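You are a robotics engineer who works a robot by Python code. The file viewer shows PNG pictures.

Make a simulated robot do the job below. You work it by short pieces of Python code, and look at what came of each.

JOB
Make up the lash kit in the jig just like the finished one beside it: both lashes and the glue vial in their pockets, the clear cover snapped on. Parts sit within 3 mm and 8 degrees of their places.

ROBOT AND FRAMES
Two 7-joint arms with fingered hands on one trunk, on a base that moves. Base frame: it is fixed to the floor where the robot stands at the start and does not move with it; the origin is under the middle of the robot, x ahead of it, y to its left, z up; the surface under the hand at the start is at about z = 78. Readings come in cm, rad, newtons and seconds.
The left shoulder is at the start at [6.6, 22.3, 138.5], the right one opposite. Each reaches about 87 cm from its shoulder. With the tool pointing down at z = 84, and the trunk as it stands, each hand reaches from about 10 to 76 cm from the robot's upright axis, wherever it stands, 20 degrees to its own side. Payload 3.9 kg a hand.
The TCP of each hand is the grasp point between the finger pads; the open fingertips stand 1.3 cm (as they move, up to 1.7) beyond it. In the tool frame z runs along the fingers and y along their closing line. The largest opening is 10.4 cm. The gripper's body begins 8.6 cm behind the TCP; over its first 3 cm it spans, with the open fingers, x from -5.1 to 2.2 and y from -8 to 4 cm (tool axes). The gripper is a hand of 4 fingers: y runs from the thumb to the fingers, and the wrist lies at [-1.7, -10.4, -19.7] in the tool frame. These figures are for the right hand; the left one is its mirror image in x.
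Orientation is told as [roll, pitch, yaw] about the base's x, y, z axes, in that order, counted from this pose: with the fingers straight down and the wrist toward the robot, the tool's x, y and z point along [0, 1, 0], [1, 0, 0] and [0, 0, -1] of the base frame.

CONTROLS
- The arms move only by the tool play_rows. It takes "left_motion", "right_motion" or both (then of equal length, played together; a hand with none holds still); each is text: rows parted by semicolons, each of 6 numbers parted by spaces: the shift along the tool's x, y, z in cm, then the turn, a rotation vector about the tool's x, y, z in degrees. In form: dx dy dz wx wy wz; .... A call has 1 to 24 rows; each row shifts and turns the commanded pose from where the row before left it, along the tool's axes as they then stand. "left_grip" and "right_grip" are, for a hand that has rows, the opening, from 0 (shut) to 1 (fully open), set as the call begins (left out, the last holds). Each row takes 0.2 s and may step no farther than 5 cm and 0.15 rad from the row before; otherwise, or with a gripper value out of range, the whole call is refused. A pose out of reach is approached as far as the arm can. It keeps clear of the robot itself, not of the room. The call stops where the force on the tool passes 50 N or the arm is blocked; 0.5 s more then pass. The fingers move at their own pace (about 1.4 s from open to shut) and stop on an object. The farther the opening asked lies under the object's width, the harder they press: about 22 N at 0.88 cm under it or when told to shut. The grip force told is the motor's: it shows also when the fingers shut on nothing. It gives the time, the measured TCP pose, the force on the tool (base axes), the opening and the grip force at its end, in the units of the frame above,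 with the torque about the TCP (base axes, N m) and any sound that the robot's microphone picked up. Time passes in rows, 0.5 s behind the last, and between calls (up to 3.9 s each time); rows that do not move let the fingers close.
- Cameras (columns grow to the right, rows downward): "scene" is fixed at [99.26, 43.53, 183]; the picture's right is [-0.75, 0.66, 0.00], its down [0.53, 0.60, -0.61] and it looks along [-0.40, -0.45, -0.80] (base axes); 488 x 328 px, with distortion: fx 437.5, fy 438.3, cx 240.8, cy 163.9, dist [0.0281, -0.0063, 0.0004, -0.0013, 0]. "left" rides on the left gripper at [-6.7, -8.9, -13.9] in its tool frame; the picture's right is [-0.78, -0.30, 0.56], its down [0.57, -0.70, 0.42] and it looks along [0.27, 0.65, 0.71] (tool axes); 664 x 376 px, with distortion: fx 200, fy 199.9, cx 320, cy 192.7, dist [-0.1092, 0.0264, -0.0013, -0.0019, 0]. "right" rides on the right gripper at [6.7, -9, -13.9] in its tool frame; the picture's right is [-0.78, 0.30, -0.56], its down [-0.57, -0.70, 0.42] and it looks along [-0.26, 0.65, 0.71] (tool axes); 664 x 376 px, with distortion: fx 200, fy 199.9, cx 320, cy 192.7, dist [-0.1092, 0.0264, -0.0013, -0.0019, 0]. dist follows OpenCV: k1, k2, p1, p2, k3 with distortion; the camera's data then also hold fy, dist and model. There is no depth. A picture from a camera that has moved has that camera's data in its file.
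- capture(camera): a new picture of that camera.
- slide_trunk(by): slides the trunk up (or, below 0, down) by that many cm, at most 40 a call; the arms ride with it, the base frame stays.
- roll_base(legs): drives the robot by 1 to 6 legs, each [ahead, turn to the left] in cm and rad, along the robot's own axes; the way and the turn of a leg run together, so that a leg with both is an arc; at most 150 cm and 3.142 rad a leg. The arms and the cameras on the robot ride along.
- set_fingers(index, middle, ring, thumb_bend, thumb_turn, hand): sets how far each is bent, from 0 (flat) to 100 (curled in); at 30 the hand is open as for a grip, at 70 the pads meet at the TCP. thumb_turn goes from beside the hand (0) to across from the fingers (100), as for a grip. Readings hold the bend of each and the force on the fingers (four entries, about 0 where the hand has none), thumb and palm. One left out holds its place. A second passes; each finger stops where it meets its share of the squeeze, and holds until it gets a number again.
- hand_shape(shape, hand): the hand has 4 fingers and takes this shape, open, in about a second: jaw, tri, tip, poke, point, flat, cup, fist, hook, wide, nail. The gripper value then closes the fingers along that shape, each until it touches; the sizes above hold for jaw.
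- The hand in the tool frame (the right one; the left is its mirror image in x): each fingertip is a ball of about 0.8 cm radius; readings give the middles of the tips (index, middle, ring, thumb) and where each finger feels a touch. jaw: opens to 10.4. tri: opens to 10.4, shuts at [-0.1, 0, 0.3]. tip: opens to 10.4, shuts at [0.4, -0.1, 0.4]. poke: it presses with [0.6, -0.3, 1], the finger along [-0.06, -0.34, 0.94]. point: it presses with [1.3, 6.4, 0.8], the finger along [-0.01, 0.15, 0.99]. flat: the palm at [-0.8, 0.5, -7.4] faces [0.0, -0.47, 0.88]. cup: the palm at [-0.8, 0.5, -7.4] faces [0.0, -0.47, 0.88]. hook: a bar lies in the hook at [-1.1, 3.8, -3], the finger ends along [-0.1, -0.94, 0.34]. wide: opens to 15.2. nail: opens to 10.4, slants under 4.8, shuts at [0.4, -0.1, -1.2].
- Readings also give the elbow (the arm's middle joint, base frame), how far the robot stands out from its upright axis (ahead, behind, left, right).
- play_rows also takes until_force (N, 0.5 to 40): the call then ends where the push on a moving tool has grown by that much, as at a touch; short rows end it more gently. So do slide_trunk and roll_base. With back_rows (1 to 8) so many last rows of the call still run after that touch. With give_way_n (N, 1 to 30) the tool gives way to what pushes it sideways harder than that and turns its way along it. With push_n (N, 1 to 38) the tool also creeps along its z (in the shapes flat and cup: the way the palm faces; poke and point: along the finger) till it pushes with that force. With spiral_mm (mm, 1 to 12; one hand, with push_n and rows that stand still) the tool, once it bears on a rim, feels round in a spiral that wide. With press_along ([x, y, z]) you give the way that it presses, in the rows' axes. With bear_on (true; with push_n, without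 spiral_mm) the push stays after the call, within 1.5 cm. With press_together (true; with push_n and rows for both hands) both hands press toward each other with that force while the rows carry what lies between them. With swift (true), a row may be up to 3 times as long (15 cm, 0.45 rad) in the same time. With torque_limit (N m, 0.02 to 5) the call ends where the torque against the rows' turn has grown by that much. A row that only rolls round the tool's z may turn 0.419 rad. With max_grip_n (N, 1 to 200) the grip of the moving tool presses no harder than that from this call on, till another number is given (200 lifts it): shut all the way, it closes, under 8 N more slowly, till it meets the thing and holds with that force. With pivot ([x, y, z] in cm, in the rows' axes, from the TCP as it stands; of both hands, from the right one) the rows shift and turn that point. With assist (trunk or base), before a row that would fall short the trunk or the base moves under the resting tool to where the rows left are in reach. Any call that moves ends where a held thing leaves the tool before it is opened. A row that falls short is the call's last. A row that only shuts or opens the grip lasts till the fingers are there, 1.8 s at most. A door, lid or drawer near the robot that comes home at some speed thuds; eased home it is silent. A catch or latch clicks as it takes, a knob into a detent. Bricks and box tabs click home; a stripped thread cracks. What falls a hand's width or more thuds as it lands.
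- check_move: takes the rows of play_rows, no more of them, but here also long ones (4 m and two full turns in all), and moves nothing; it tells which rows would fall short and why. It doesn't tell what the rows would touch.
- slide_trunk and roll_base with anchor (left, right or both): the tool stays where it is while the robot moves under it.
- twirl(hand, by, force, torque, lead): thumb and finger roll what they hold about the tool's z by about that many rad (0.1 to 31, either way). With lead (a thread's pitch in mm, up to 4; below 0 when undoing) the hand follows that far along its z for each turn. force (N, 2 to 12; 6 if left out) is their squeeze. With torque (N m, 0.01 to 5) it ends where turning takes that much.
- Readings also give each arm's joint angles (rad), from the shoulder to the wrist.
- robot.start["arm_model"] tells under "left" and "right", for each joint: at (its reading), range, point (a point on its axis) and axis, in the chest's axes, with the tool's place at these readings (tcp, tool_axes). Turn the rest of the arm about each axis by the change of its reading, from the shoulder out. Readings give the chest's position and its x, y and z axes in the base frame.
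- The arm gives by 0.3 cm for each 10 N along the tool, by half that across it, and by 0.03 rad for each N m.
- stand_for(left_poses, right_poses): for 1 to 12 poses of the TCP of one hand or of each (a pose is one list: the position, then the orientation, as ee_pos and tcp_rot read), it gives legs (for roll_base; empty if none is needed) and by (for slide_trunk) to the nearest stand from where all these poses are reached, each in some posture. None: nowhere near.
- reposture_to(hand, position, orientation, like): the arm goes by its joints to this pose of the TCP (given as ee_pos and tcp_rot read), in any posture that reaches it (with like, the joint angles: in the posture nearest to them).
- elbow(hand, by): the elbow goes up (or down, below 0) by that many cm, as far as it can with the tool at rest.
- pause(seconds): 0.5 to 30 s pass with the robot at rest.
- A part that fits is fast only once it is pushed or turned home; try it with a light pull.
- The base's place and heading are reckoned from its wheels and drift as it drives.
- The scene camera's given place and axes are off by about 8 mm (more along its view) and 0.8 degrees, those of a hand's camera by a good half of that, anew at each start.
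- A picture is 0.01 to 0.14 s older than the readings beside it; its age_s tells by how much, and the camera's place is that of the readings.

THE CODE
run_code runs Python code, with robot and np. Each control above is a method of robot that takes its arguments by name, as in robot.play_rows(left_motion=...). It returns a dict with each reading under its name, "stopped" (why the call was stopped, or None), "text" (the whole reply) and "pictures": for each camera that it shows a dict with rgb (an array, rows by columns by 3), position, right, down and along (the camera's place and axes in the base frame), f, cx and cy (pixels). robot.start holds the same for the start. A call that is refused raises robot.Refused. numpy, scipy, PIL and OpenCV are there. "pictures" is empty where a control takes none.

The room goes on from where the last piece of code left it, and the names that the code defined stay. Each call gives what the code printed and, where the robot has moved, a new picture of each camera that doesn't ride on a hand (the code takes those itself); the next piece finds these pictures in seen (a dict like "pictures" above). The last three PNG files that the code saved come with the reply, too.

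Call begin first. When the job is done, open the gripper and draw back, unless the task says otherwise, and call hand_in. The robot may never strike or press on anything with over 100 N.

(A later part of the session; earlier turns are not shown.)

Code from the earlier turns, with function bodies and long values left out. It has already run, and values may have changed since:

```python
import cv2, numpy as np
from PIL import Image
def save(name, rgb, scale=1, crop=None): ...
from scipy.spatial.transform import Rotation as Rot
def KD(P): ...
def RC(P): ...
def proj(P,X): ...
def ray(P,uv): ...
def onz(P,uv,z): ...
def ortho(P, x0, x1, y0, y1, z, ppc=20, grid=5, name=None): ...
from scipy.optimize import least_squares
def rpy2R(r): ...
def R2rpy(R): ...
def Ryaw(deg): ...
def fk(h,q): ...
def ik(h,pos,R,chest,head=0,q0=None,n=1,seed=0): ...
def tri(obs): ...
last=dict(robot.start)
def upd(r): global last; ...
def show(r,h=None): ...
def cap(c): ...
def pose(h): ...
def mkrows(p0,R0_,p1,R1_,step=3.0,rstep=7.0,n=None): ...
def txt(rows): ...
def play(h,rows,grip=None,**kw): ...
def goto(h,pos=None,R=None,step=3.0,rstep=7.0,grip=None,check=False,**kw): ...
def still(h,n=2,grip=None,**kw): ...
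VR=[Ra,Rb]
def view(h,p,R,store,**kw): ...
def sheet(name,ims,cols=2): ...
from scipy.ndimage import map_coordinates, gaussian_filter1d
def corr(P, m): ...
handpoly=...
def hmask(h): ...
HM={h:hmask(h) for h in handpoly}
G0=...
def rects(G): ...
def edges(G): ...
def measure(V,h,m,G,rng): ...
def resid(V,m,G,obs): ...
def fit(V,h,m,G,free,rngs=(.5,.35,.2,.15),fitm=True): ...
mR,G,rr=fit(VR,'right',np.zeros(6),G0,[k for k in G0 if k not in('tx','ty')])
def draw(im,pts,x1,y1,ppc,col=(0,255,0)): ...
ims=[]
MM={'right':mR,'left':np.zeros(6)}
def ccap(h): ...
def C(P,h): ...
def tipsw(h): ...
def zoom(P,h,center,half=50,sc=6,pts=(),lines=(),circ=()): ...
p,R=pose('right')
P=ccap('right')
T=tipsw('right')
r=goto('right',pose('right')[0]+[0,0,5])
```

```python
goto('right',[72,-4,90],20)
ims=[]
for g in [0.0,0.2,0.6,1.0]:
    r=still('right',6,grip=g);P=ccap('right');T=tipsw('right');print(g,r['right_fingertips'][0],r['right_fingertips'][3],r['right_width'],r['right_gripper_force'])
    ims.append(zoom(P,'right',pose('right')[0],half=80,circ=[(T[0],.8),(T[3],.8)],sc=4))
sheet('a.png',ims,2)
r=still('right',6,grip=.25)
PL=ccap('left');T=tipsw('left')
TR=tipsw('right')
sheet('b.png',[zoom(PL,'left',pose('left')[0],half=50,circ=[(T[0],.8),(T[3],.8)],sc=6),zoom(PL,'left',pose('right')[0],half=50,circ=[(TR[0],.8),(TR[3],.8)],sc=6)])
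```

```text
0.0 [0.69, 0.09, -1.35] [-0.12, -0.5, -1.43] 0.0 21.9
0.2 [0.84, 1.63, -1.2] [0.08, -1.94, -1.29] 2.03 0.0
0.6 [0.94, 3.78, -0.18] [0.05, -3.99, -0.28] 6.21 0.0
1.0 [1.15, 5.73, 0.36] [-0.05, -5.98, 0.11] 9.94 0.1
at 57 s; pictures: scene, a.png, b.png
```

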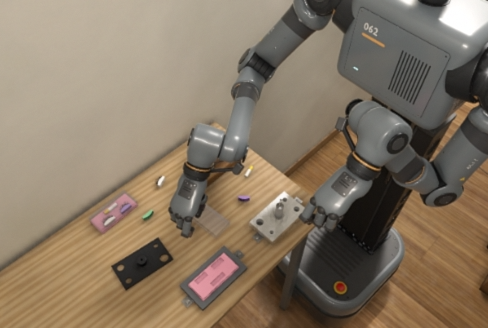

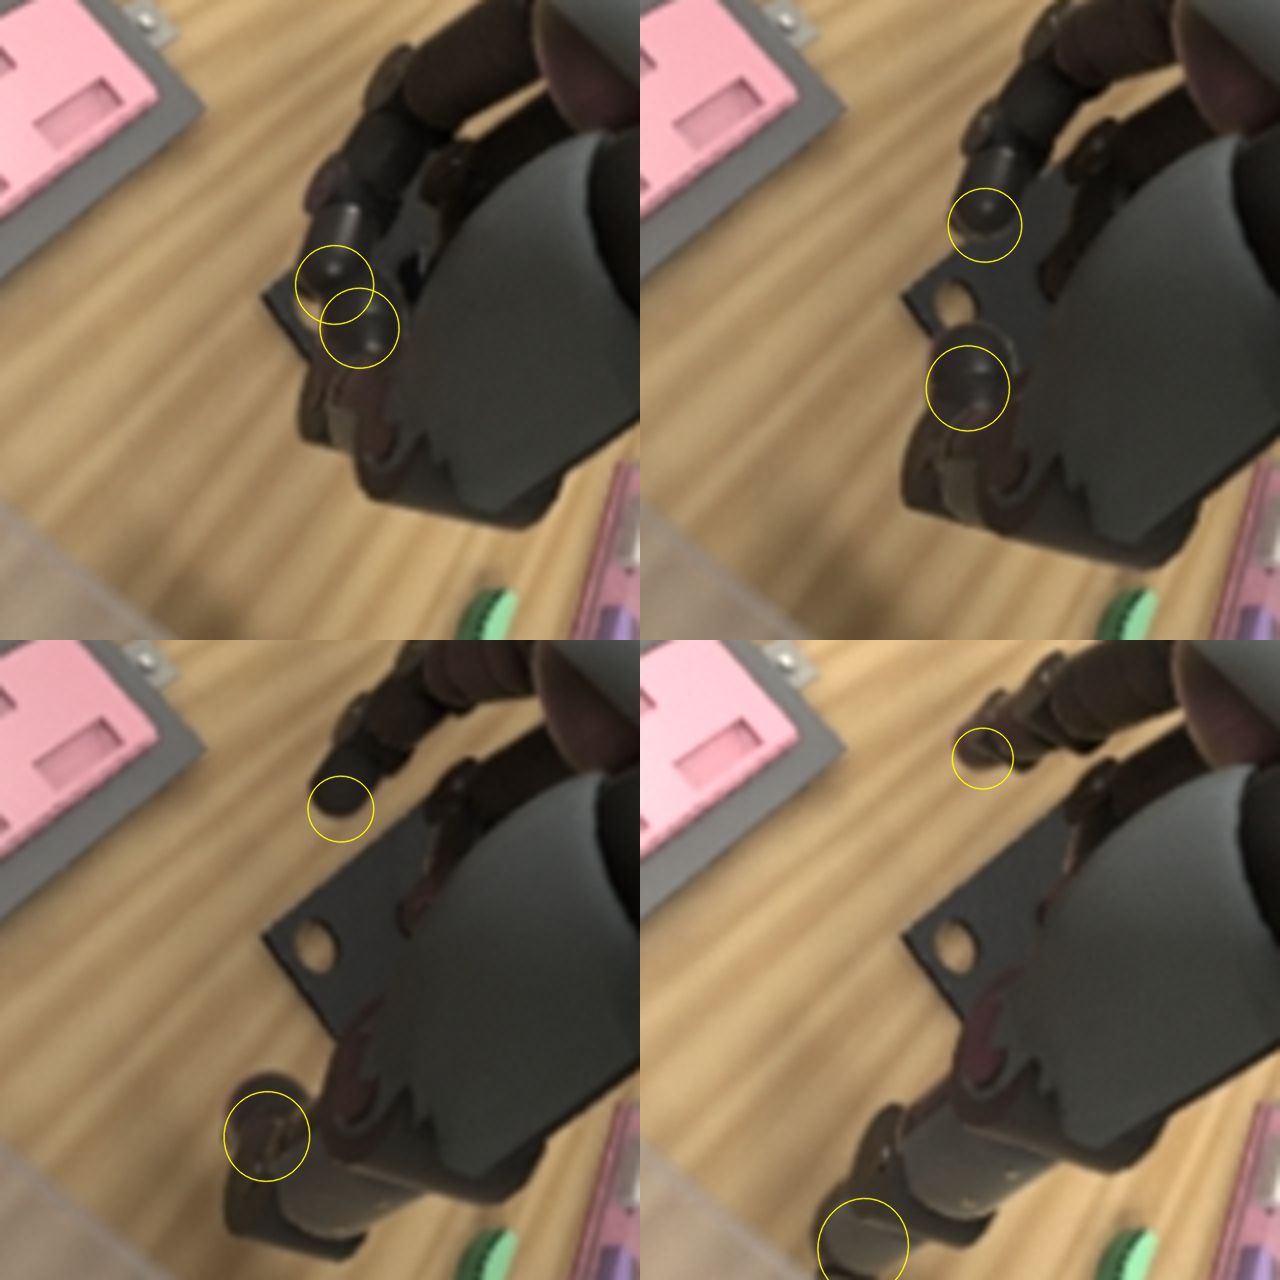

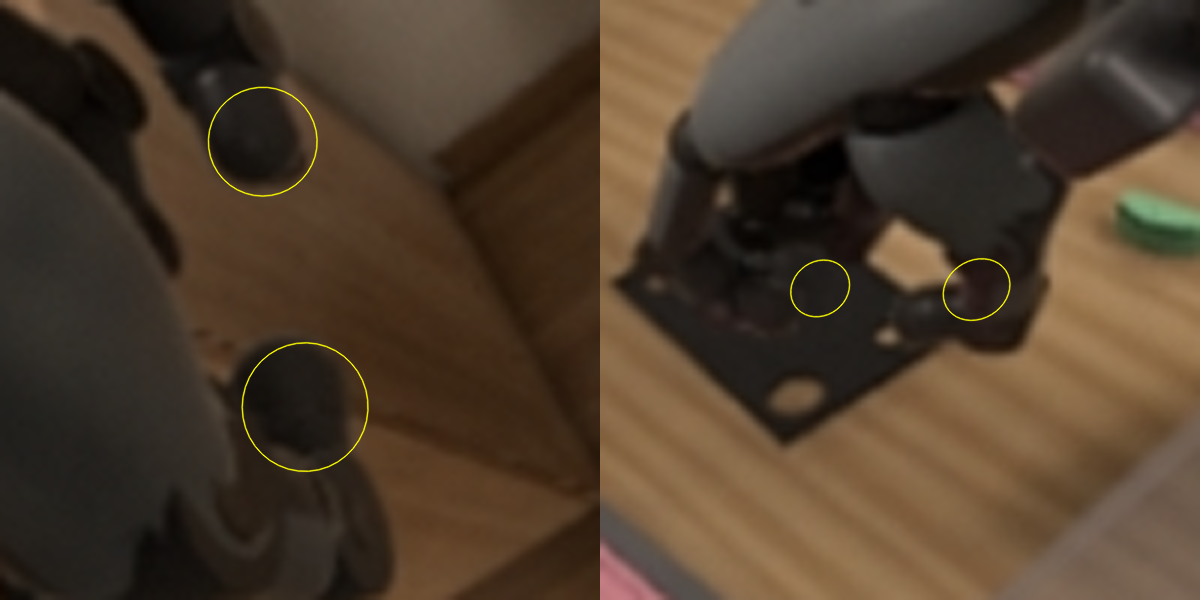

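```python
r=upd(robot.slide_trunk(by=10,anchor='both'))
VP=[]
view('right',[66,-8,86],15,VP)
view('right',[59,-9,88],0,VP)
view('right',[55,-8,95],-30,VP)
view('right',[56,-4,90],45,VP)
sheet('a.png',[P['rgb'] for P in VP],2)
sheet('b.png',[ortho(C(P,'right'),49,57,-10,-2,79,45,grid=1) for P in VP]+[ortho(C(P,'right'),40,48,-16,-8,78.5,45,grid=1) for P in VP],4)
sheet('c.png',[ortho(C(P,'right'),58,71,-17,0,78,35,grid=2) for P in VP],2)
```

```text
right pos [65.7, -7.99, 86.1] rot [-0.06 -0.17 15.24] F [0.0, -0.4, 0.2] w 2.58 gf 0.1 elbow [24.06, -24.2, 112.46]
stopped None base [13.41, 10.67, -0.001] chest [13.44, 10.65, 138.53] t 59.6
right pos [59.33, -9.2, 88.07] rot [ 0.17  0.11 -0.06] F [-0.4, -0.6, -1.0] w 2.58 gf 0.1 elbow [16.38, -21.94, 111.46]
stopped None base [13.4, 10.67, -0.001] chest [13.44, 10.68, 138.53] t 60.7
right pos [54.97, -7.86, 95.14] rot [  0.11  -0.11 -29.85] F [-0.5, -0.1, -0.6] w 2.58 gf 0.0 elbow [12.8, -15.94, 110.81]
stopped None base [13.4, 10.67, -0.001] chest [13.44, 10.76, 138.49] t 62.2
STOPPED stopped in row 11 (right hand): the arm was blocked (forearm on something outside); the commanded pose is now the measured one
right pos [55.94, -4.24, 90.33] rot [ 0.17  0.23 36.38] F [-0.1, -0.6, 0.4] w 2.58 gf 0.1 elbow [19.67, -30.57, 116.34]
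stopped stopped in row 11 (right hand): the arm was blocked (forearm on something outside); the commanded pose is now the measured one base [13.4, 10.67, -0.001] chest [13.43, 10.8, 138.5] t 64.9
at 65 s; pictures: scene, a.png, b.png, c.png
```

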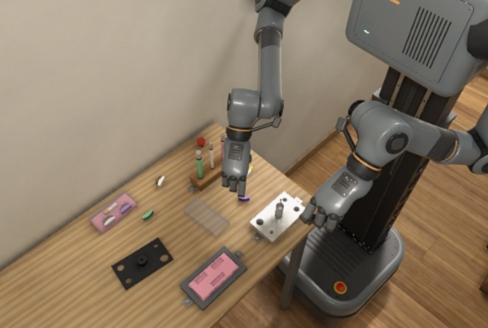

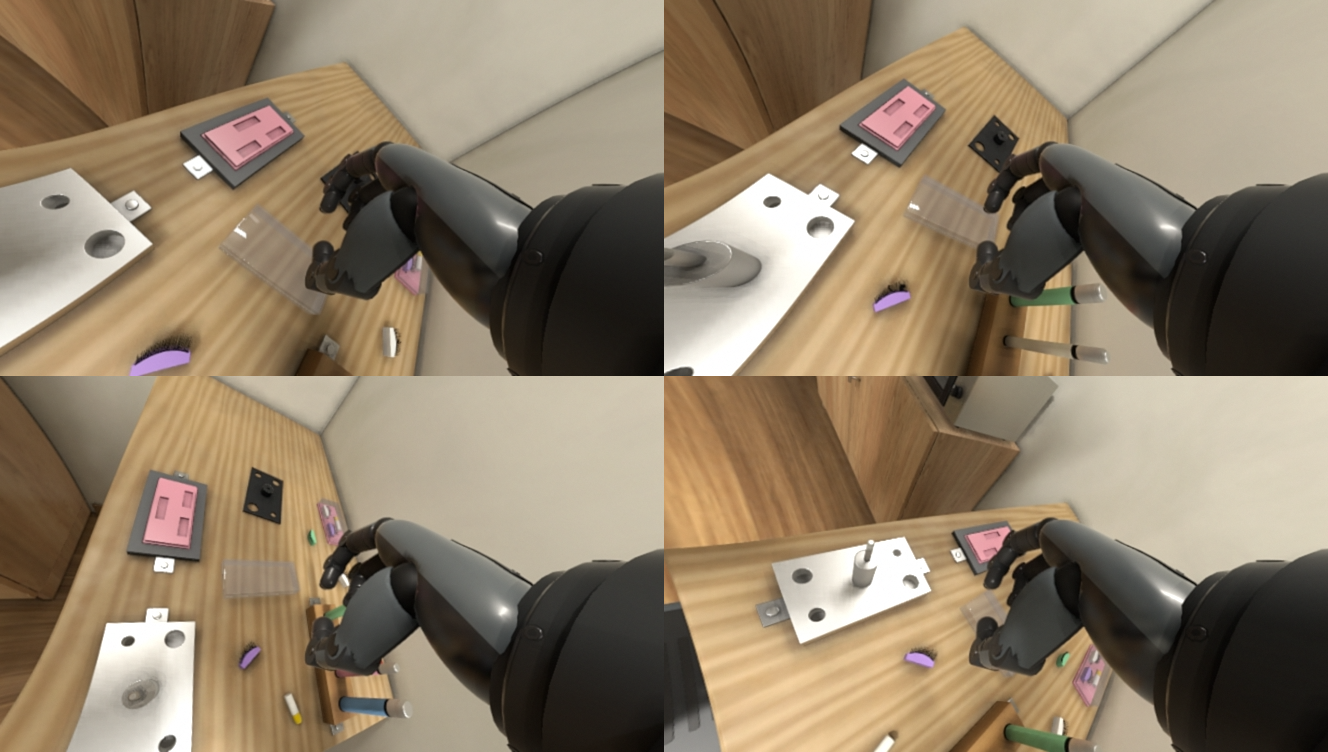

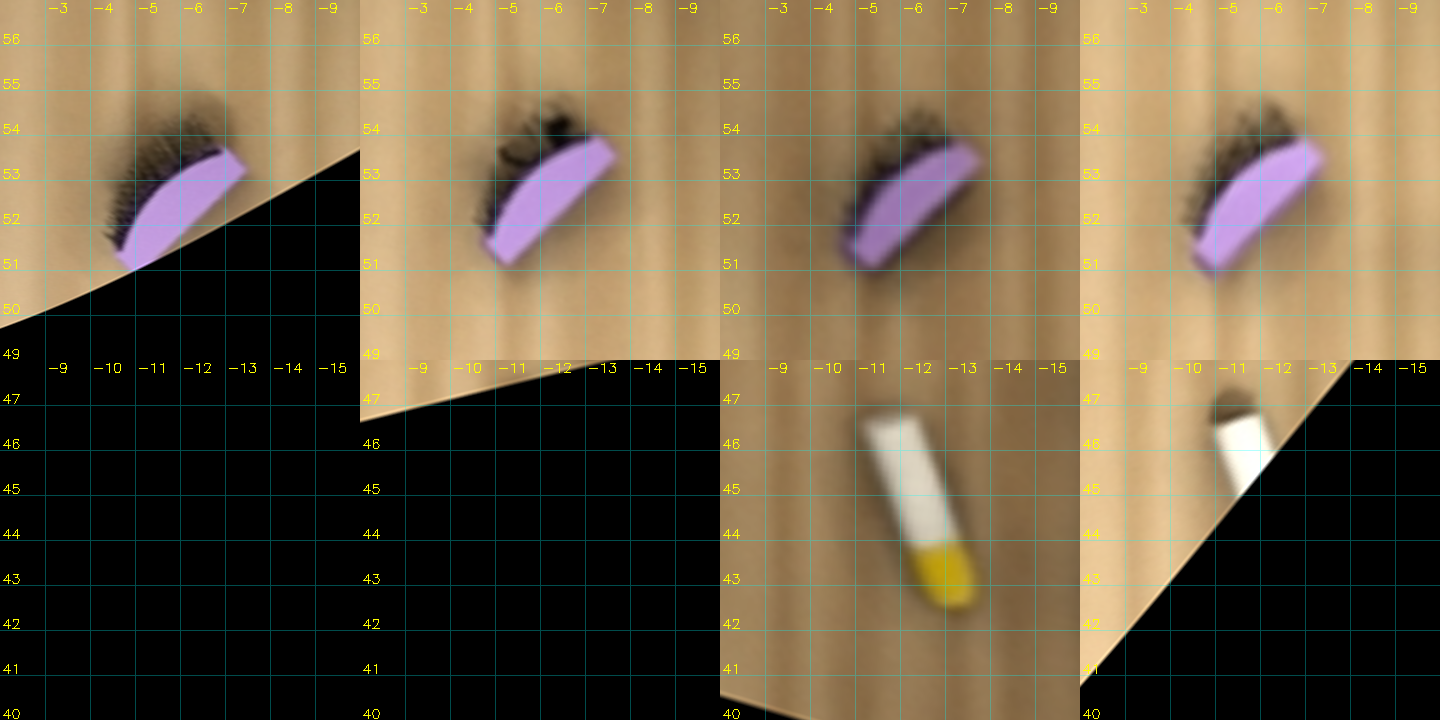

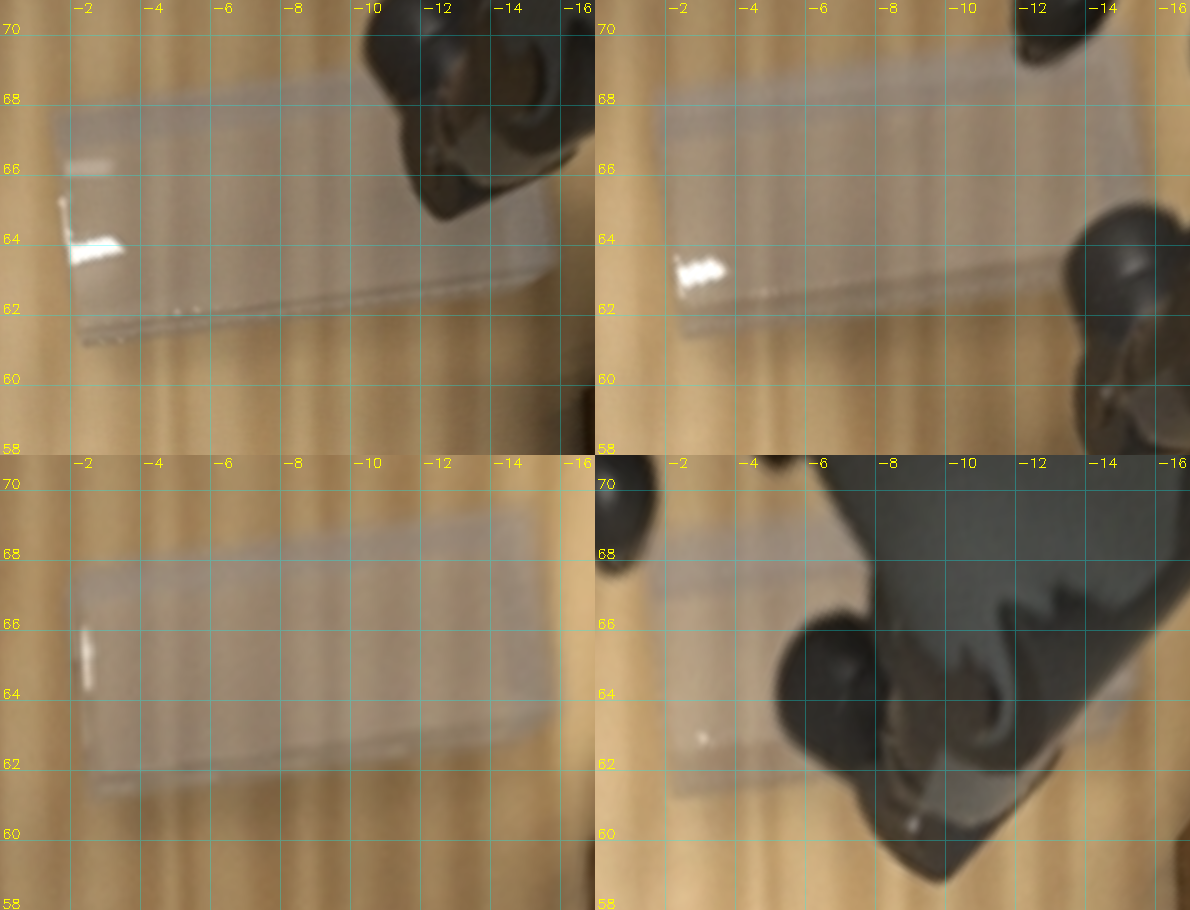

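```python
print(last['text'])
r=goto('right',[60,-2,92],5,rstep=4);show(r,'right')
def goto(h,pos=None,R=None,step=3.0,rstep=7.0,grip=None,check=False,chunk=None,**kw):
    p0,R0_=pose(h)
    p1=p0 if pos is None else np.array(pos,float)
    if R is None: R=R0_
    elif np.isscalar(R): R=Ryaw(R)
    rows=mkrows(p0,R0_,p1,R,step,rstep)
    if check:
        print(robot.check_move(**{h+'_motion':txt(rows[:24])})['text']);return
    if chunk is None: chunk=3 if (h=='right' and not kw and step>=1.5) else 24
    for i in range(0,len(rows),chunk):
        r=play(h,rows[i:i+chunk],grip if i==0 else None,**kw)
        if r['stopped']: print('STOPPED',r['stopped']);break
        if h=='right' and r['right_elbow'][1]<-25.5:
            r=upd(robot.elbow(hand='right',by=-3));print('elbow lowered',r['right_elbow'])
            if r['right_elbow'][1]<-26.5: raise RuntimeError('elbow near wall')
    return r
r=goto('right',[66,-10,96],-40);show(r,'right')
```

```text
time_s: 64.9
left_ee_pos: [56.14, 21.11, 106.52]
left_tcp_rot: [-0.001, 0.001, 0.003]
left_wrist_force: [0.4, -0.5, -0.3]
left_wrist_torque: [-0.03, -0.02, 0.0]
left_width: 2.73
left_gripper_force: 0.0
left_shape: nail
left_bend: [71.0, 93.0, 95.0, 50.0, 100.0]
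left_finger forces: [0.0, 0.0, 0.0, 0.1, 0.0, 0.0]
left_fingertips: [[-0.84, 1.91, -1.2], [1.11, -0.28, -4.58], [3.02, -0.74, -5.44], [-0.17, -2.17, -1.31]]
left_joint angles: [-0.173, 0.112, -0.634, 2.306, -0.347, -1.546, 0.497]
left_elbow: [17.88, 34.55, 109.52]
right_ee_pos: [55.94, -4.24, 90.33]
right_tcp_rot: [0.003, 0.004, 0.635]
right_wrist_force: [-0.1, -0.6, 0.4]
right_wrist_torque: [0.0, 0.0, 0.01]
right_width: 2.58
right_gripper_force: 0.1
right_shape: nail
right_bend: [71.0, 93.0, 95.0, 50.0, 100.0]
right_finger forces: [0.0, 0.0, 0.0, 0.1, 0.1, 0.0]
right_fingertips: [[0.91, 2.01, -1.03], [-1.12, -0.34, -4.64], [-3.11, -0.71, -5.38], [0.08, -2.18, -1.26]]
right_joint angles: [-0.105, 0.784, -0.695, 2.054, 0.367, -0.801, 0.227]
right_elbow: [19.67, -30.57, 116.34]
right joints allow a turn about the tool's z of: [1.571, -4.538]
the right forearm leant on something, up to 20 N
trunk travel left (down, up): [-83.8, 10.2]
robot x, y, heading: [13.4, 10.67, -0.001]
stands out: [48.9, 23.9, 31.2, 49.2]
chest position: [13.43, 10.8, 138.5]
chest axes: [[1.0, 0.0015, 0.0], [-0.0015, 1.0, -0.0006], [0.0, 0.0006, 1.0]]
stops so far: 1
stopped in row 11 (right hand): the arm was blocked (forearm on something outside); the commanded pose is now the measured one
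right pos [60.0, -2.15, 92.15] rot [0.17 0.11 5.1 ] F [-0.5, 0.3, 0.9] w 2.58 gf 0.0 elbow [19.2, -21.15, 111.06]
stopped None base [13.4, 10.67, -0.001] chest [13.53, 10.71, 138.54] t 67.0
right pos [65.92, -9.99, 96.17] rot [  0.06  -0.11 -40.22] F [-0.4, 0.4, 0.7] w 2.58 gf 0.0 elbow [24.75, -16.38, 110.03]
stopped None base [13.4, 10.67, -0.001] chest [13.51, 10.73, 138.57] t 69.8
at 70 s; pictures: scene
```

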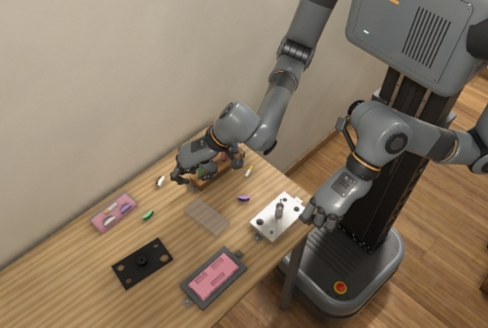

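```python
VW=[]
view('right',[63,-20,96],-65,VW)
view('right',[68,-22,94],-80,VW)
view('right',[74,-25,87],-20,VW)
sheet('a.png',[P['rgb'] for P in VW],2)
sheet('b.png',[ortho(C(P,'right'),63,71,-31,-23,79.2,45,grid=1) for P in VW+[VR[9]]],4)
```

```text
right pos [62.93, -20.0, 95.76] rot [  0.11   0.17 -64.86] F [-0.5, 0.5, 0.4] w 2.58 gf 0.0 elbow [23.28, -16.77, 110.1]
stopped None base [13.4, 10.67, -0.001] chest [13.5, 10.68, 138.58] t 71.5
right pos [68.19, -22.02, 94.07] rot [ -0.4   -0.23 -80.27] F [0.8, 0.3, 0.3] w 2.58 gf 0.0 elbow [30.37, -16.04, 111.63]
stopped None base [13.4, 10.67, -0.001] chest [13.53, 10.82, 138.52] t 72.6
right pos [74.08, -25.03, 87.16] rot [  0.23  -0.46 -19.65] F [-0.3, 0.5, -0.5] w 2.58 gf 0.0 elbow [29.51, -24.71, 114.23]
stopped None base [13.4, 10.67, -0.001] chest [13.53, 10.69, 138.44] t 75.8
at 76 s; pictures: scene, a.png, b.png
```

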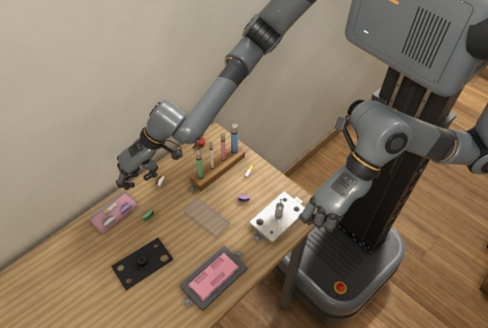

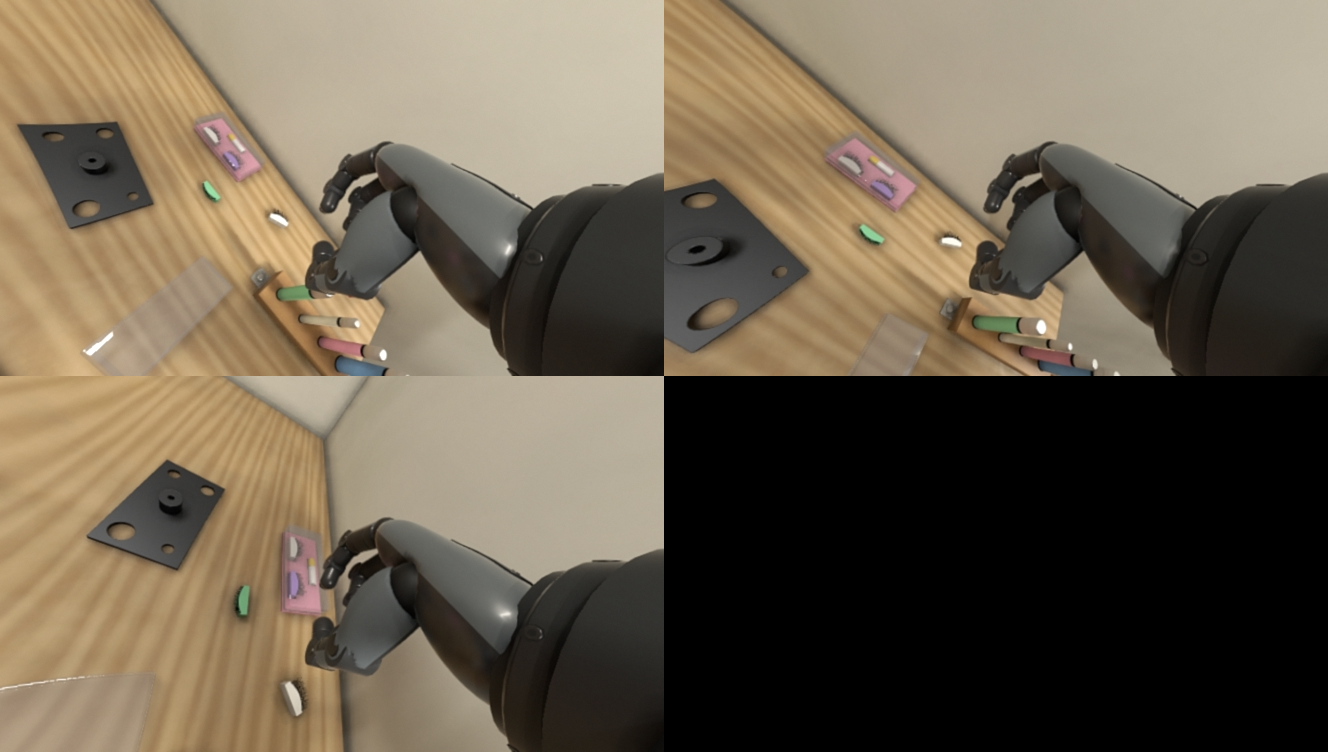

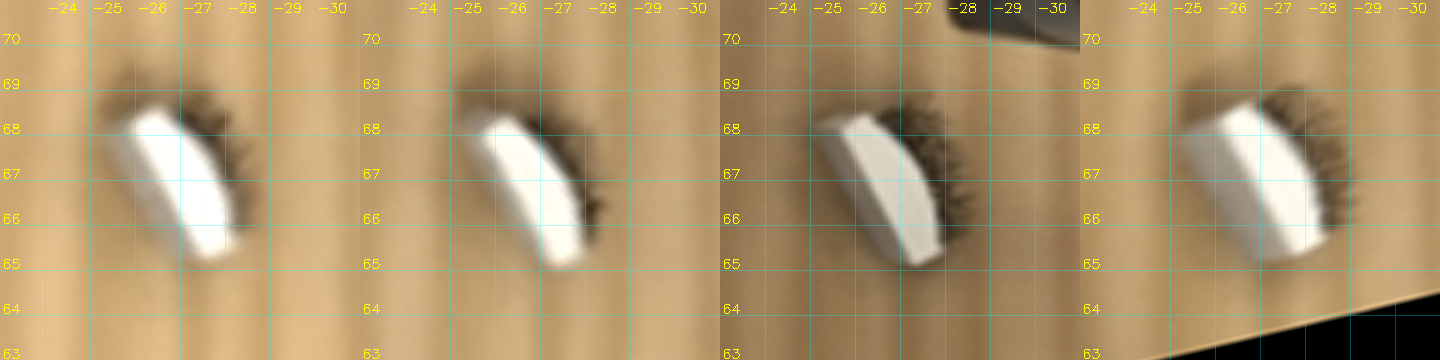

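```python
goto('right',[72,-20,98],-45)
r=upd(robot.slide_trunk(by=-10,anchor='both'));show(r)
VL=[]
view('left',[76,16,92],0,VL)
view('left',[78,11,86],-25,VL)
view('left',[78,6,86],-55,VL)
view('left',[79,6,88],-88,VL)
view('left',[76,9,92],rpy2R(np.radians([0,-20,-60])),VL)
view('left',[72,12,90],rpy2R(np.radians([-20,0,-10])),VL)
view('left',[70,10,86],20,VL)
view('left',[69,0,88],0,VL)
sheet('a.png',[P['rgb'] for P in VL],2)
mL,GL,rr=fit(VL,'left',np.zeros(6),G,['tx','ty','tt','tz','jz','px','py','pt','pz'])
print({k:round(float(GL[k]),2) for k in ['tx','ty','tt','tz','jz','px','py','pt','pz']})
print(np.sqrt(np.diag(np.linalg.inv(rr.jac.T@rr.jac))))
```

```text
left pos [56.08, 21.1, 106.46] rot [-0.06  0.06  0.17] F [-0.7, -0.6, -0.2] w 2.73 gf 0.0 elbow [24.86, 31.64, 100.19]
right pos [71.88, -19.6, 97.88] rot [ -0.46   0.06 -44.98] F [-0.4, -0.3, 0.3] w 2.58 gf 0.1 elbow [32.68, -21.68, 104.23]
stopped None base [13.4, 10.67, -0.001] chest [13.61, 10.86, 128.69] t 79.7
left pos [75.82, 16.1, 91.8] rot [-0.06  0.17  0.17] F [0.1, -0.6, 0.0] w 2.73 gf 0.0 elbow [36.39, 36.05, 104.03]
stopped None base [13.4, 10.67, -0.001] chest [13.52, 10.79, 128.51] t 82.0
left pos [78.3, 11.09, 86.39] rot [  0.23  -0.11 -25.15] F [0.5, -0.7, -0.3] w 2.73 gf 0.0 elbow [39.55, 35.07, 106.17]
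stopped None base [13.4, 10.67, -0.001] chest [13.57, 10.78, 128.51] t 83.2
left pos [78.02, 5.69, 85.84] rot [ -0.11  -0.06 -55.12] F [0.3, -0.1, -0.8] w 2.73 gf 0.1 elbow [43.24, 33.61, 109.61]
stopped None base [13.4, 10.67, -0.001] chest [13.57, 10.74, 128.51] t 84.6
left pos [78.89, 6.05, 87.99] rot [  0.06   0.   -88.29] F [1.0, -0.5, 0.4] w 2.73 gf 0.0 elbow [47.96, 27.69, 117.02]
stopped None base [13.4, 10.67, -0.001] chest [13.54, 10.74, 128.5] t 86.1
left pos [76.01, 9.21, 91.93] rot [  0.   -19.88 -59.82] F [-0.2, 0.3, -0.1] w 2.73 gf 0.1 elbow [38.08, 41.1, 106.31]
stopped None base [13.4, 10.67, -0.001] chest [13.59, 10.83, 128.35] t 87.6
left pos [71.96, 11.92, 90.0] rot [-19.71  -0.06  -9.85] F [-0.4, -0.2, 1.3] w 2.73 gf 0.1 elbow [32.06, 36.75, 101.94]
stopped None base [13.4, 10.67, -0.001] chest [13.56, 10.74, 128.51] t 89.7
left pos [70.03, 9.91, 86.27] rot [-0.23 -0.29 19.94] F [-0.8, -0.2, -0.4] w 2.73 gf 0.1 elbow [37.35, 34.4, 104.17]
stopped None base [13.4, 10.67, -0.001] chest [13.59, 10.73, 128.52] t 91.3
left pos [68.97, -0.02, 88.1] rot [-0.11  0.11  0.06] F [-0.8, -0.3, 1.1] w 2.73 gf 0.1 elbow [40.3, 31.47, 106.67]
stopped None base [13.4, 10.67, -0.001] chest [13.57, 10.72, 128.48] t 92.6
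0.5 195 med 0.084 m [ 0.5  -0.09 -0.9   0.35 -0.15  0.98]
0.35 294 med 0.052 m [ 0.22  0.05 -1.25  0.78  0.19  0.5 ]
0.2 265 med 0.036 m [ 0.05  0.04 -1.28  0.88  0.53  0.5 ]
0.15 255 med 0.032 m [-0.11  0.09 -1.23  1.06  0.92  0.6 ]
per view [0.031, 0.021, 0.042, 0.018, 0.051, 0.031, 0.026]
{'tx': 74.16, 'ty': 6.08, 'tt': 2.0, 'tz': 79.57, 'jz': 78.3, 'px': 86.19, 'py': -10.04, 'pt': -6.64, 'pz': 78.14}
[0.06 0.05 0.04 0.11 0.11 0.09 0.01 0.01 0.15 0.05 0.06 0.12 0.11 0.31 0.12]
at 93 s; pictures: scene, a.png
```

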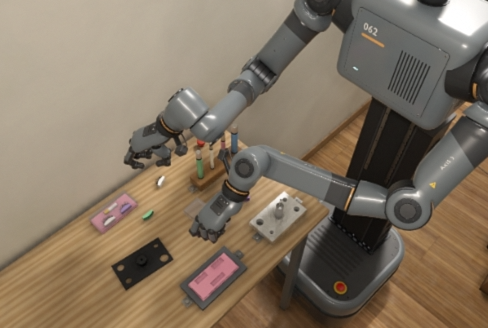

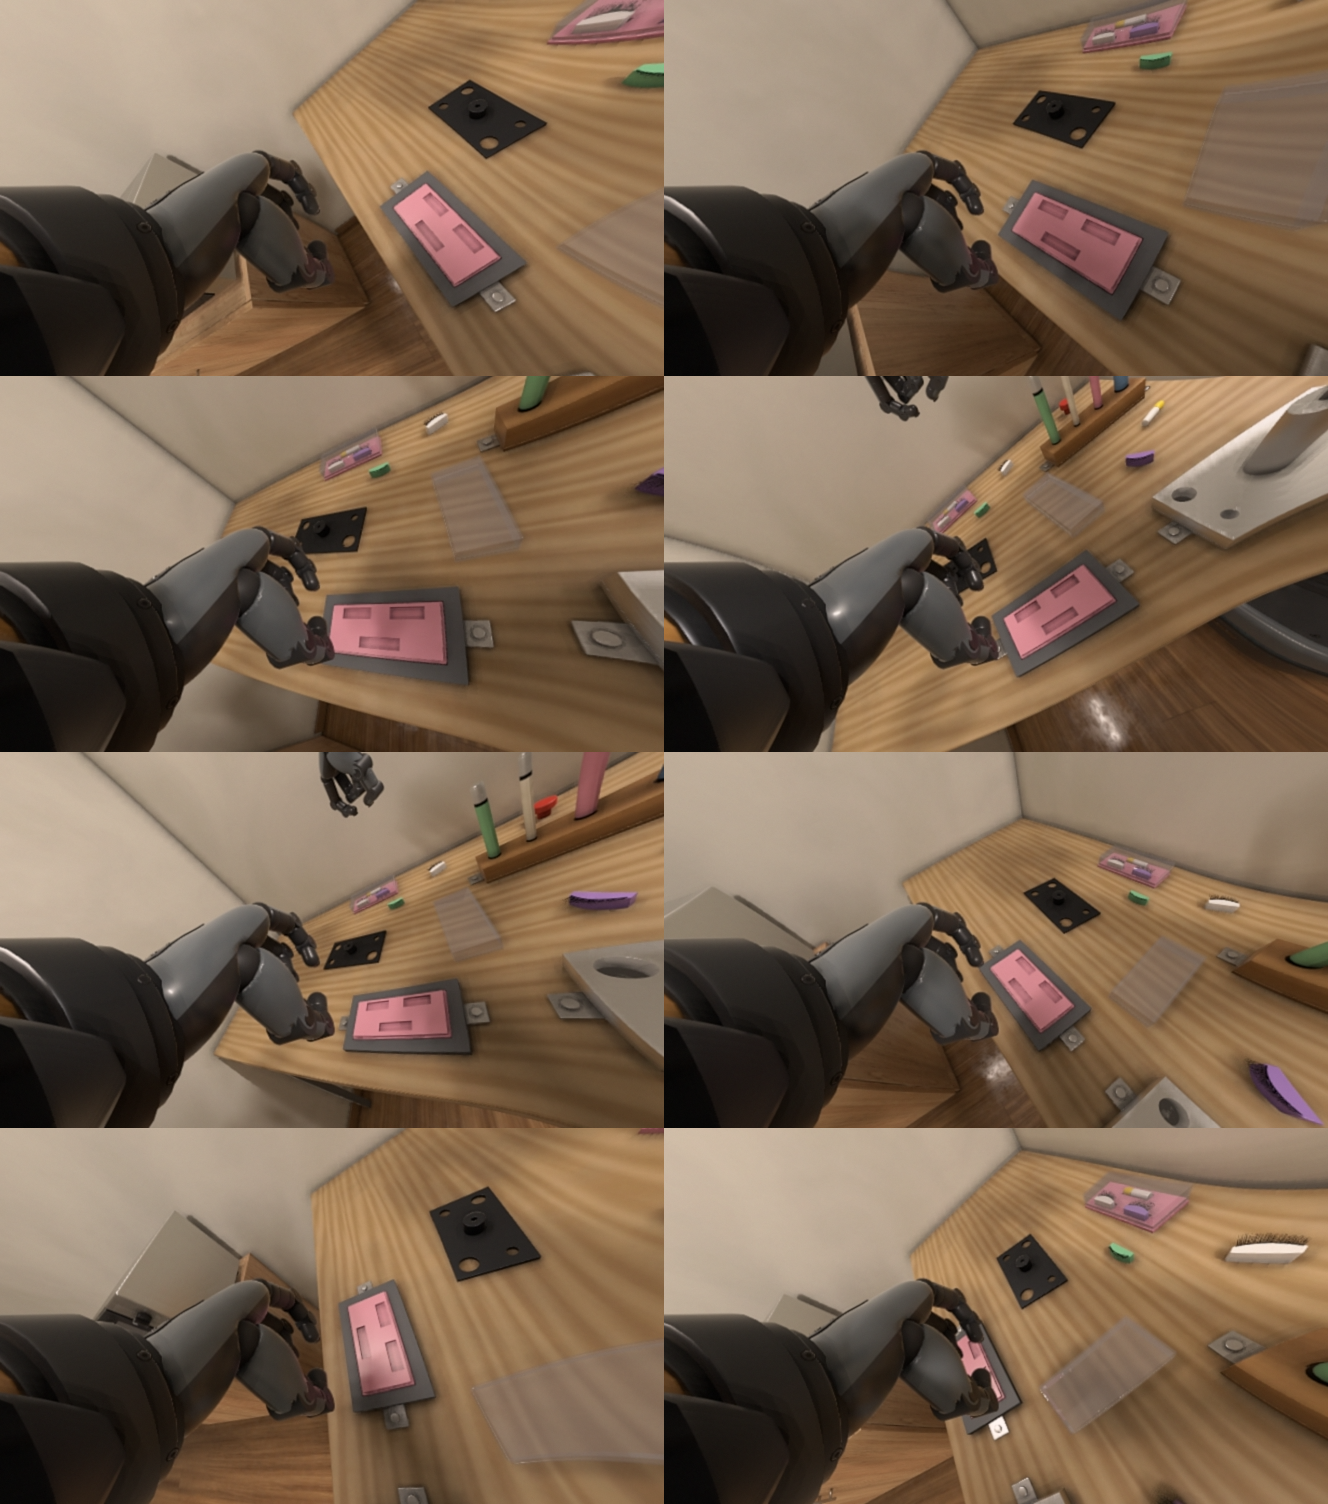

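```python
def ov(V,m,G,name,ppc=22):
    ims=[]
    for P in V:
        im=ortho(corr(P,m),65,83,0,12,G['tz'],ppc,grid=0)
        for e in edges(G):
            if e[0] in 'vfnt': draw(im,[e[1],e[2]],83,12,ppc)
        ims.append(im)
    sheet(name,ims,4)
ov(VL,np.zeros(6),G,'a.png',28);ov(VL,mL,GL,'b.png',28)
```

```text
at 93 s; pictures: a.png, b.png
```

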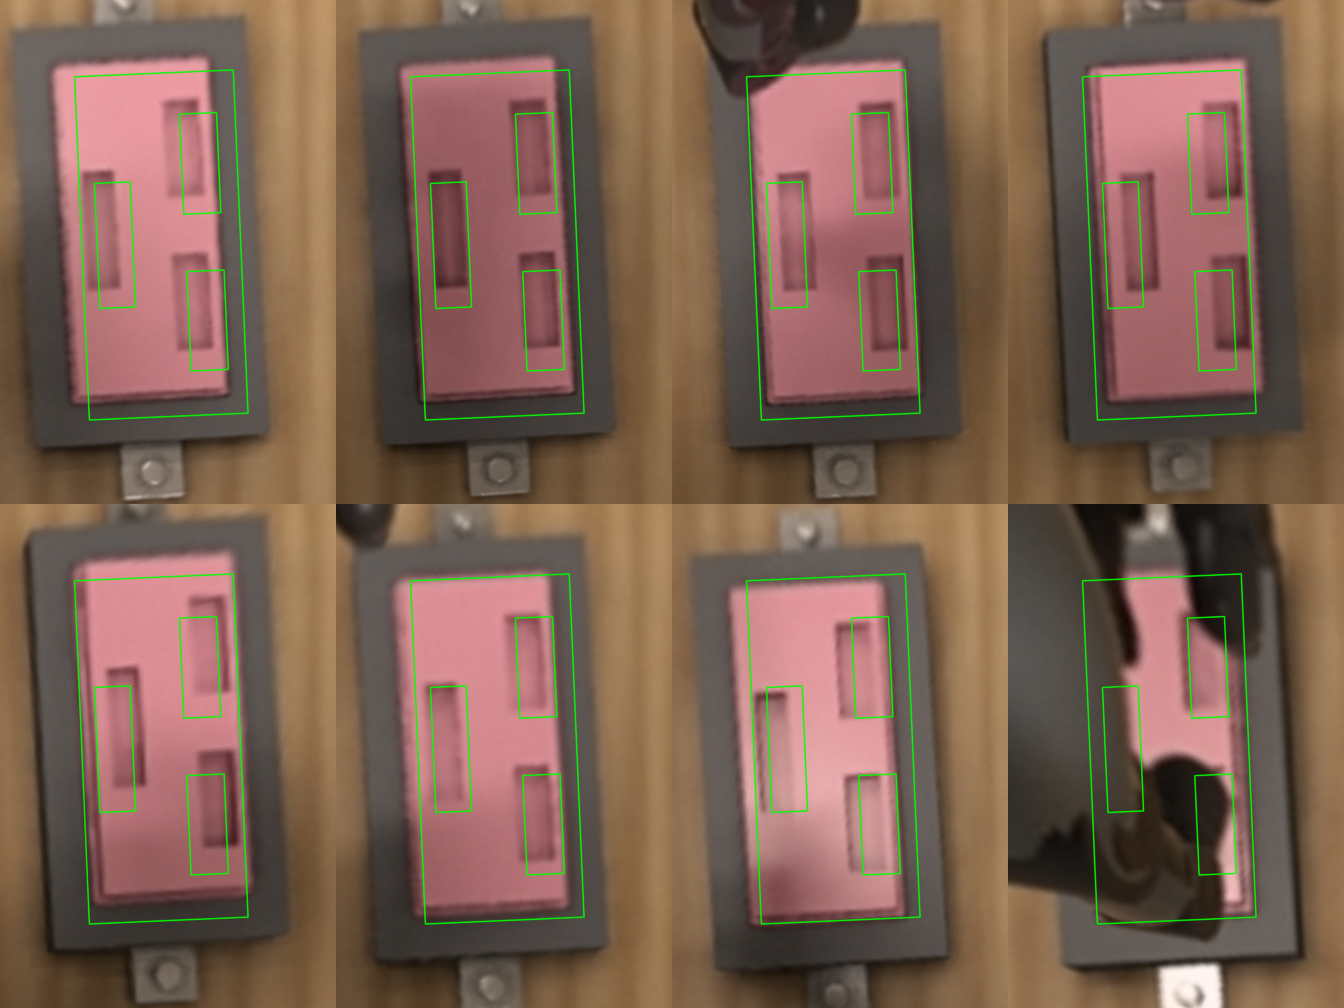

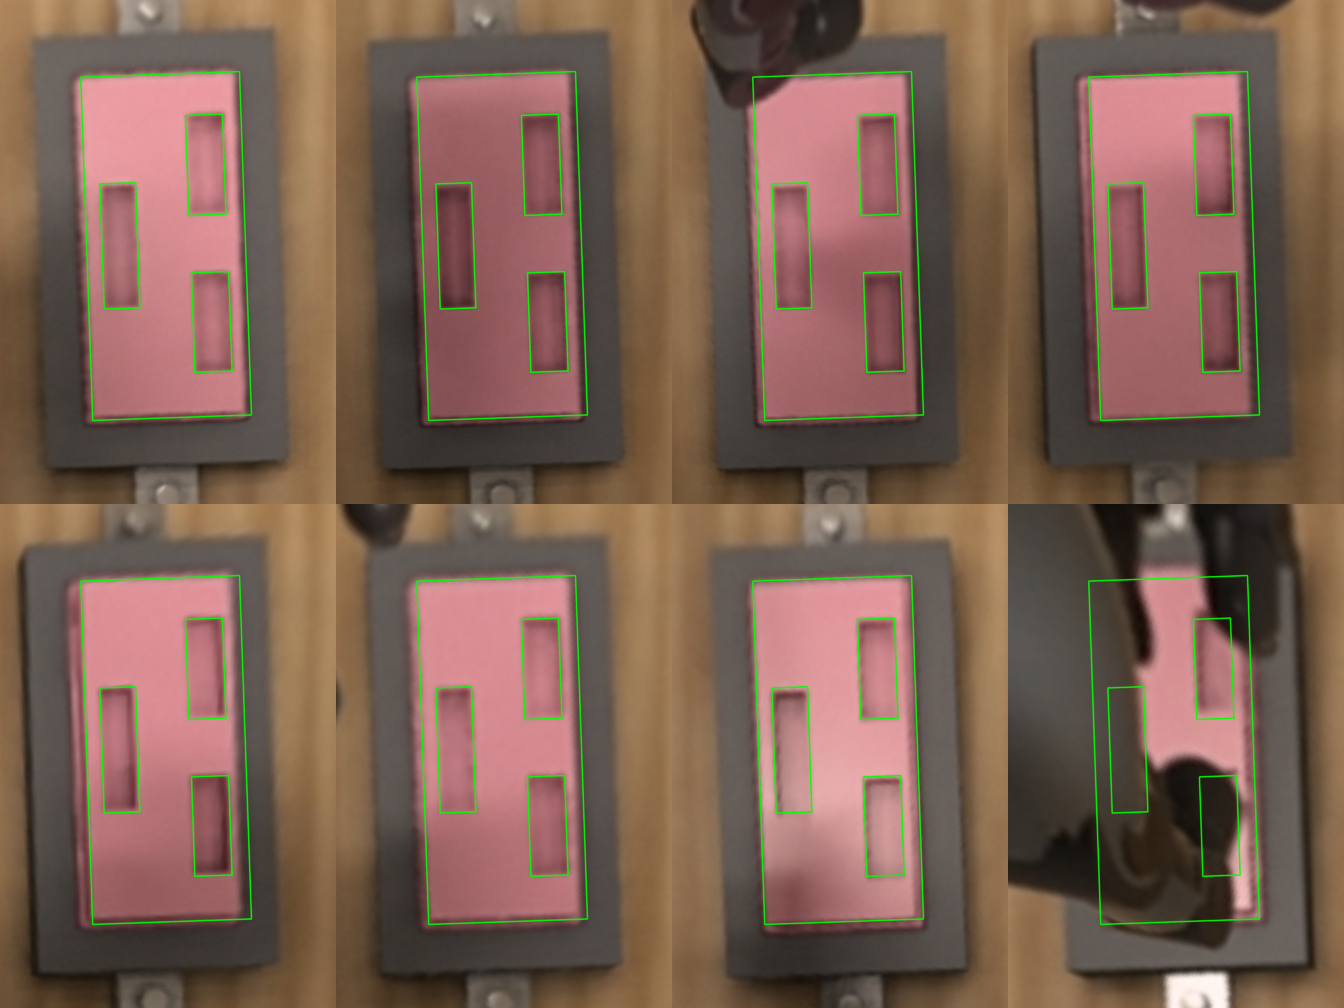

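```python
from scipy import ndimage as ndi
holes0=np.array([[91.1,-7.4],[90.75,-11.85],[80.6,-6.5],[80.25,-10.95]])
def meas_holes(V,h,m,H):
    obs=[]
    for vi,P in enumerate(V):
        Q=corr(P,m)
        for k,c in enumerate(H):
            w=2.2;ppc=25
            uv=proj(Q,np.array([[c[0]+a,c[1]+b,78.15] for a in(-1.4,0,1.4) for b in (-1.4,0,1.4)]))
            if uv.min()<3 or uv[:,0].max()>660 or uv[:,1].max()>372 or HM[h][uv[:,1].astype(int),uv[:,0].astype(int)].any(): continue
            im=ortho(Q,c[0]-w,c[0]+w,c[1]-w,c[1]+w,78.15,ppc,grid=0).astype(float);g=im[...,0]
            lo=np.percentile(g,20);hi=g[40:70,40:70].max()
            if hi-lo<30: continue
            lab,n=ndi.label(g>(lo+hi)/2);best=None
            for i in range(1,n+1):
                mk=lab==i
                if mk[0].any() or mk[-1].any() or mk[:,0].any() or mk[:,-1].any() or mk.sum()<150: continue
                cy,cx=ndi.center_of_mass(mk);d=np.hypot(cy-54.5,cx-54.5)
                if best is None or d<best[0]: best=(d,cy,cx)
            if best and best[0]<25:
                X=[c[0]+w-(best[1]+.5)/ppc,c[1]+w-(best[2]+.5)/ppc,78.15];obs.append((vi,k,proj(Q,X)))
    return obs
def edges(G):
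    E=[]
    for k,T,z,a0,a1,b0,b1,pol,far in rects(G)[:3]:
        c,s=np.cos(np.radians(T[2])),np.sin(np.radians(T[2]));u=np.array([c,s,0]);v=np.array([-s,c,0]);o=np.array([T[0],T[1],z])
        for (p,q,n) in [((a0,b0),(a0,b1),-u),((a1,b0),(a1,b1),u),((a0,b0),(a1,b0),-v),((a0,b1),(a1,b1),v)]:
            E.append((k,o+p[0]*u+p[1]*v,o+q[0]*u+q[1]*v,n,pol,far))
    return E
VV={'right':VR+VP+VW,'left':VL}
keys=['tt','tz']+[k+s for k in 'vfn' for s in('a0','a1','b0','b1')]
st=dict(right=mR.copy(),left=mL.copy(),G=dict(G),H=np.c_[holes0,np.full(4,78.15)],d=np.zeros(4))
def Gl(G,d):
    g=dict(G);g['tx']+=d[0];g['ty']+=d[1];g['tz']+=d[2];return g
for it in range(3):
    ob={h:measure(VV[h],h,st[h],st['G'] if h=='right' else Gl(st['G'],st['d']),[.35,.2,.2][it]) for h in VV}
    oh={h:meas_holes(VV[h],h,st[h],st['H'][:,:2]) for h in VV}
    def un(x):
        g=dict(st['G']);g.update(zip(keys,x[12:26]));return dict(right=x[:6],left=x[6:12],G=g,H=np.c_[x[26:34].reshape(4,2),np.full(4,x[34])],d=x[35:38])
    def f(x,parts=False):
        s=un(x);o=[]
        for h in VV:
            o.append(resid(VV[h],s[h],s['G'] if h=='right' else Gl(s['G'],s['d']),ob[h])/.08)
            Hh=s['H']+(s['d'] if h=='left' else 0)
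            o.append(np.concatenate([(onz(corr(VV[h][vi],s[h]),[uv],Hh[k,2])[0]-Hh[k])[:2] for vi,k,uv in oh[h]])/.12)
            o.append(s[h]/np.array([.4,.4,.8,.5,.5,.5]))
        o.append(s['d']/.15);o.append([(x[34]-78.15)/.05])
        return o if parts else np.concatenate(o)
    x0=np.r_[st['right'],st['left'],[st['G'][k] for k in keys],st['H'][:,:2].ravel(),st['H'][0,2],st['d'][:3]]
    r=least_squares(f,x0,loss='soft_l1',max_nfev=15);st=un(r.x)
    print(st['right'],st['left'],st['d'],[ (len(a),round(float(np.median(np.abs(a))),2)) for a in f(r.x,True)])
print({k:round(float(st['G'][k]),2) for k in keys},st['H'])
print(np.sqrt(np.diag(np.linalg.inv(r.jac.T@r.jac)))[:14])
MM={'right':st['right'],'left':st['left']};G=st['G']
PR=VR[-1]
T=tipsw('left');PL=ccap('left')
p,R=PR['pose'];TR=p+np.array([[0.89,1.97,-1.24],[0.06,-2.18,-1.24]])@R.T
sheet('b.png',[zoom(PL,'left',pose('left')[0],half=50,circ=[(T[0],.8),(T[3],.8)],sc=6),zoom(PR,'right',p,half=50,circ=[(TR[0],.8),(TR[1],.8)],sc=6)])
```

```text
[-0.03 -0.23  0.1  -0.23 -0.05 -0.02] [ 0.02 -0.01 -0.96  0.44  0.82  0.21] [ 0.08 -0.06 -0.17] [(258, 0.45), (78, 0.62), (6, 0.12), (160, 0.31), (50, 0.57), (6, 0.65), (3, 0.5), (1, 1.74)]
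[-0.01 -0.25  0.09 -0.26 -0.08 -0.05] [ 0.02  0.   -0.96  0.45  0.79  0.17] [ 0.08 -0.06 -0.18] [(259, 0.46), (76, 0.59), (6, 0.14), (166, 0.33), (50, 0.61), (6, 0.62), (3, 0.54), (1, 2.0)]
[-0.01 -0.25  0.09 -0.26 -0.09 -0.05] [ 0.03  0.   -0.96  0.45  0.79  0.18] [ 0.08 -0.06 -0.19] [(259, 0.46), (76, 0.59), (6, 0.14), (166, 0.33), (50, 0.6), (6, 0.62), (3, 0.54), (1, 1.98)]
{'tt': 2.82, 'tz': 79.66, 'va0': -2.22, 'va1': 2.12, 'vb0': 0.91, 'vb1': 2.15, 'fa0': 0.97, 'fa1': 4.49, 'fb0': -2.28, 'fb1': -0.96, 'na0': -4.61, 'na1': -1.08, 'nb0': -2.3, 'nb1': -0.97} [[ 91.01  -7.55  78.25]
 [ 90.61 -11.92  78.25]
 [ 80.5   -6.61  78.25]
 [ 80.17 -11.03  78.25]]
[0.07 0.06 0.05 0.09 0.11 0.09 0.06 0.07 0.06 0.16 0.12 0.12 0.32 0.08]
at 93 s; pictures: b.png
```

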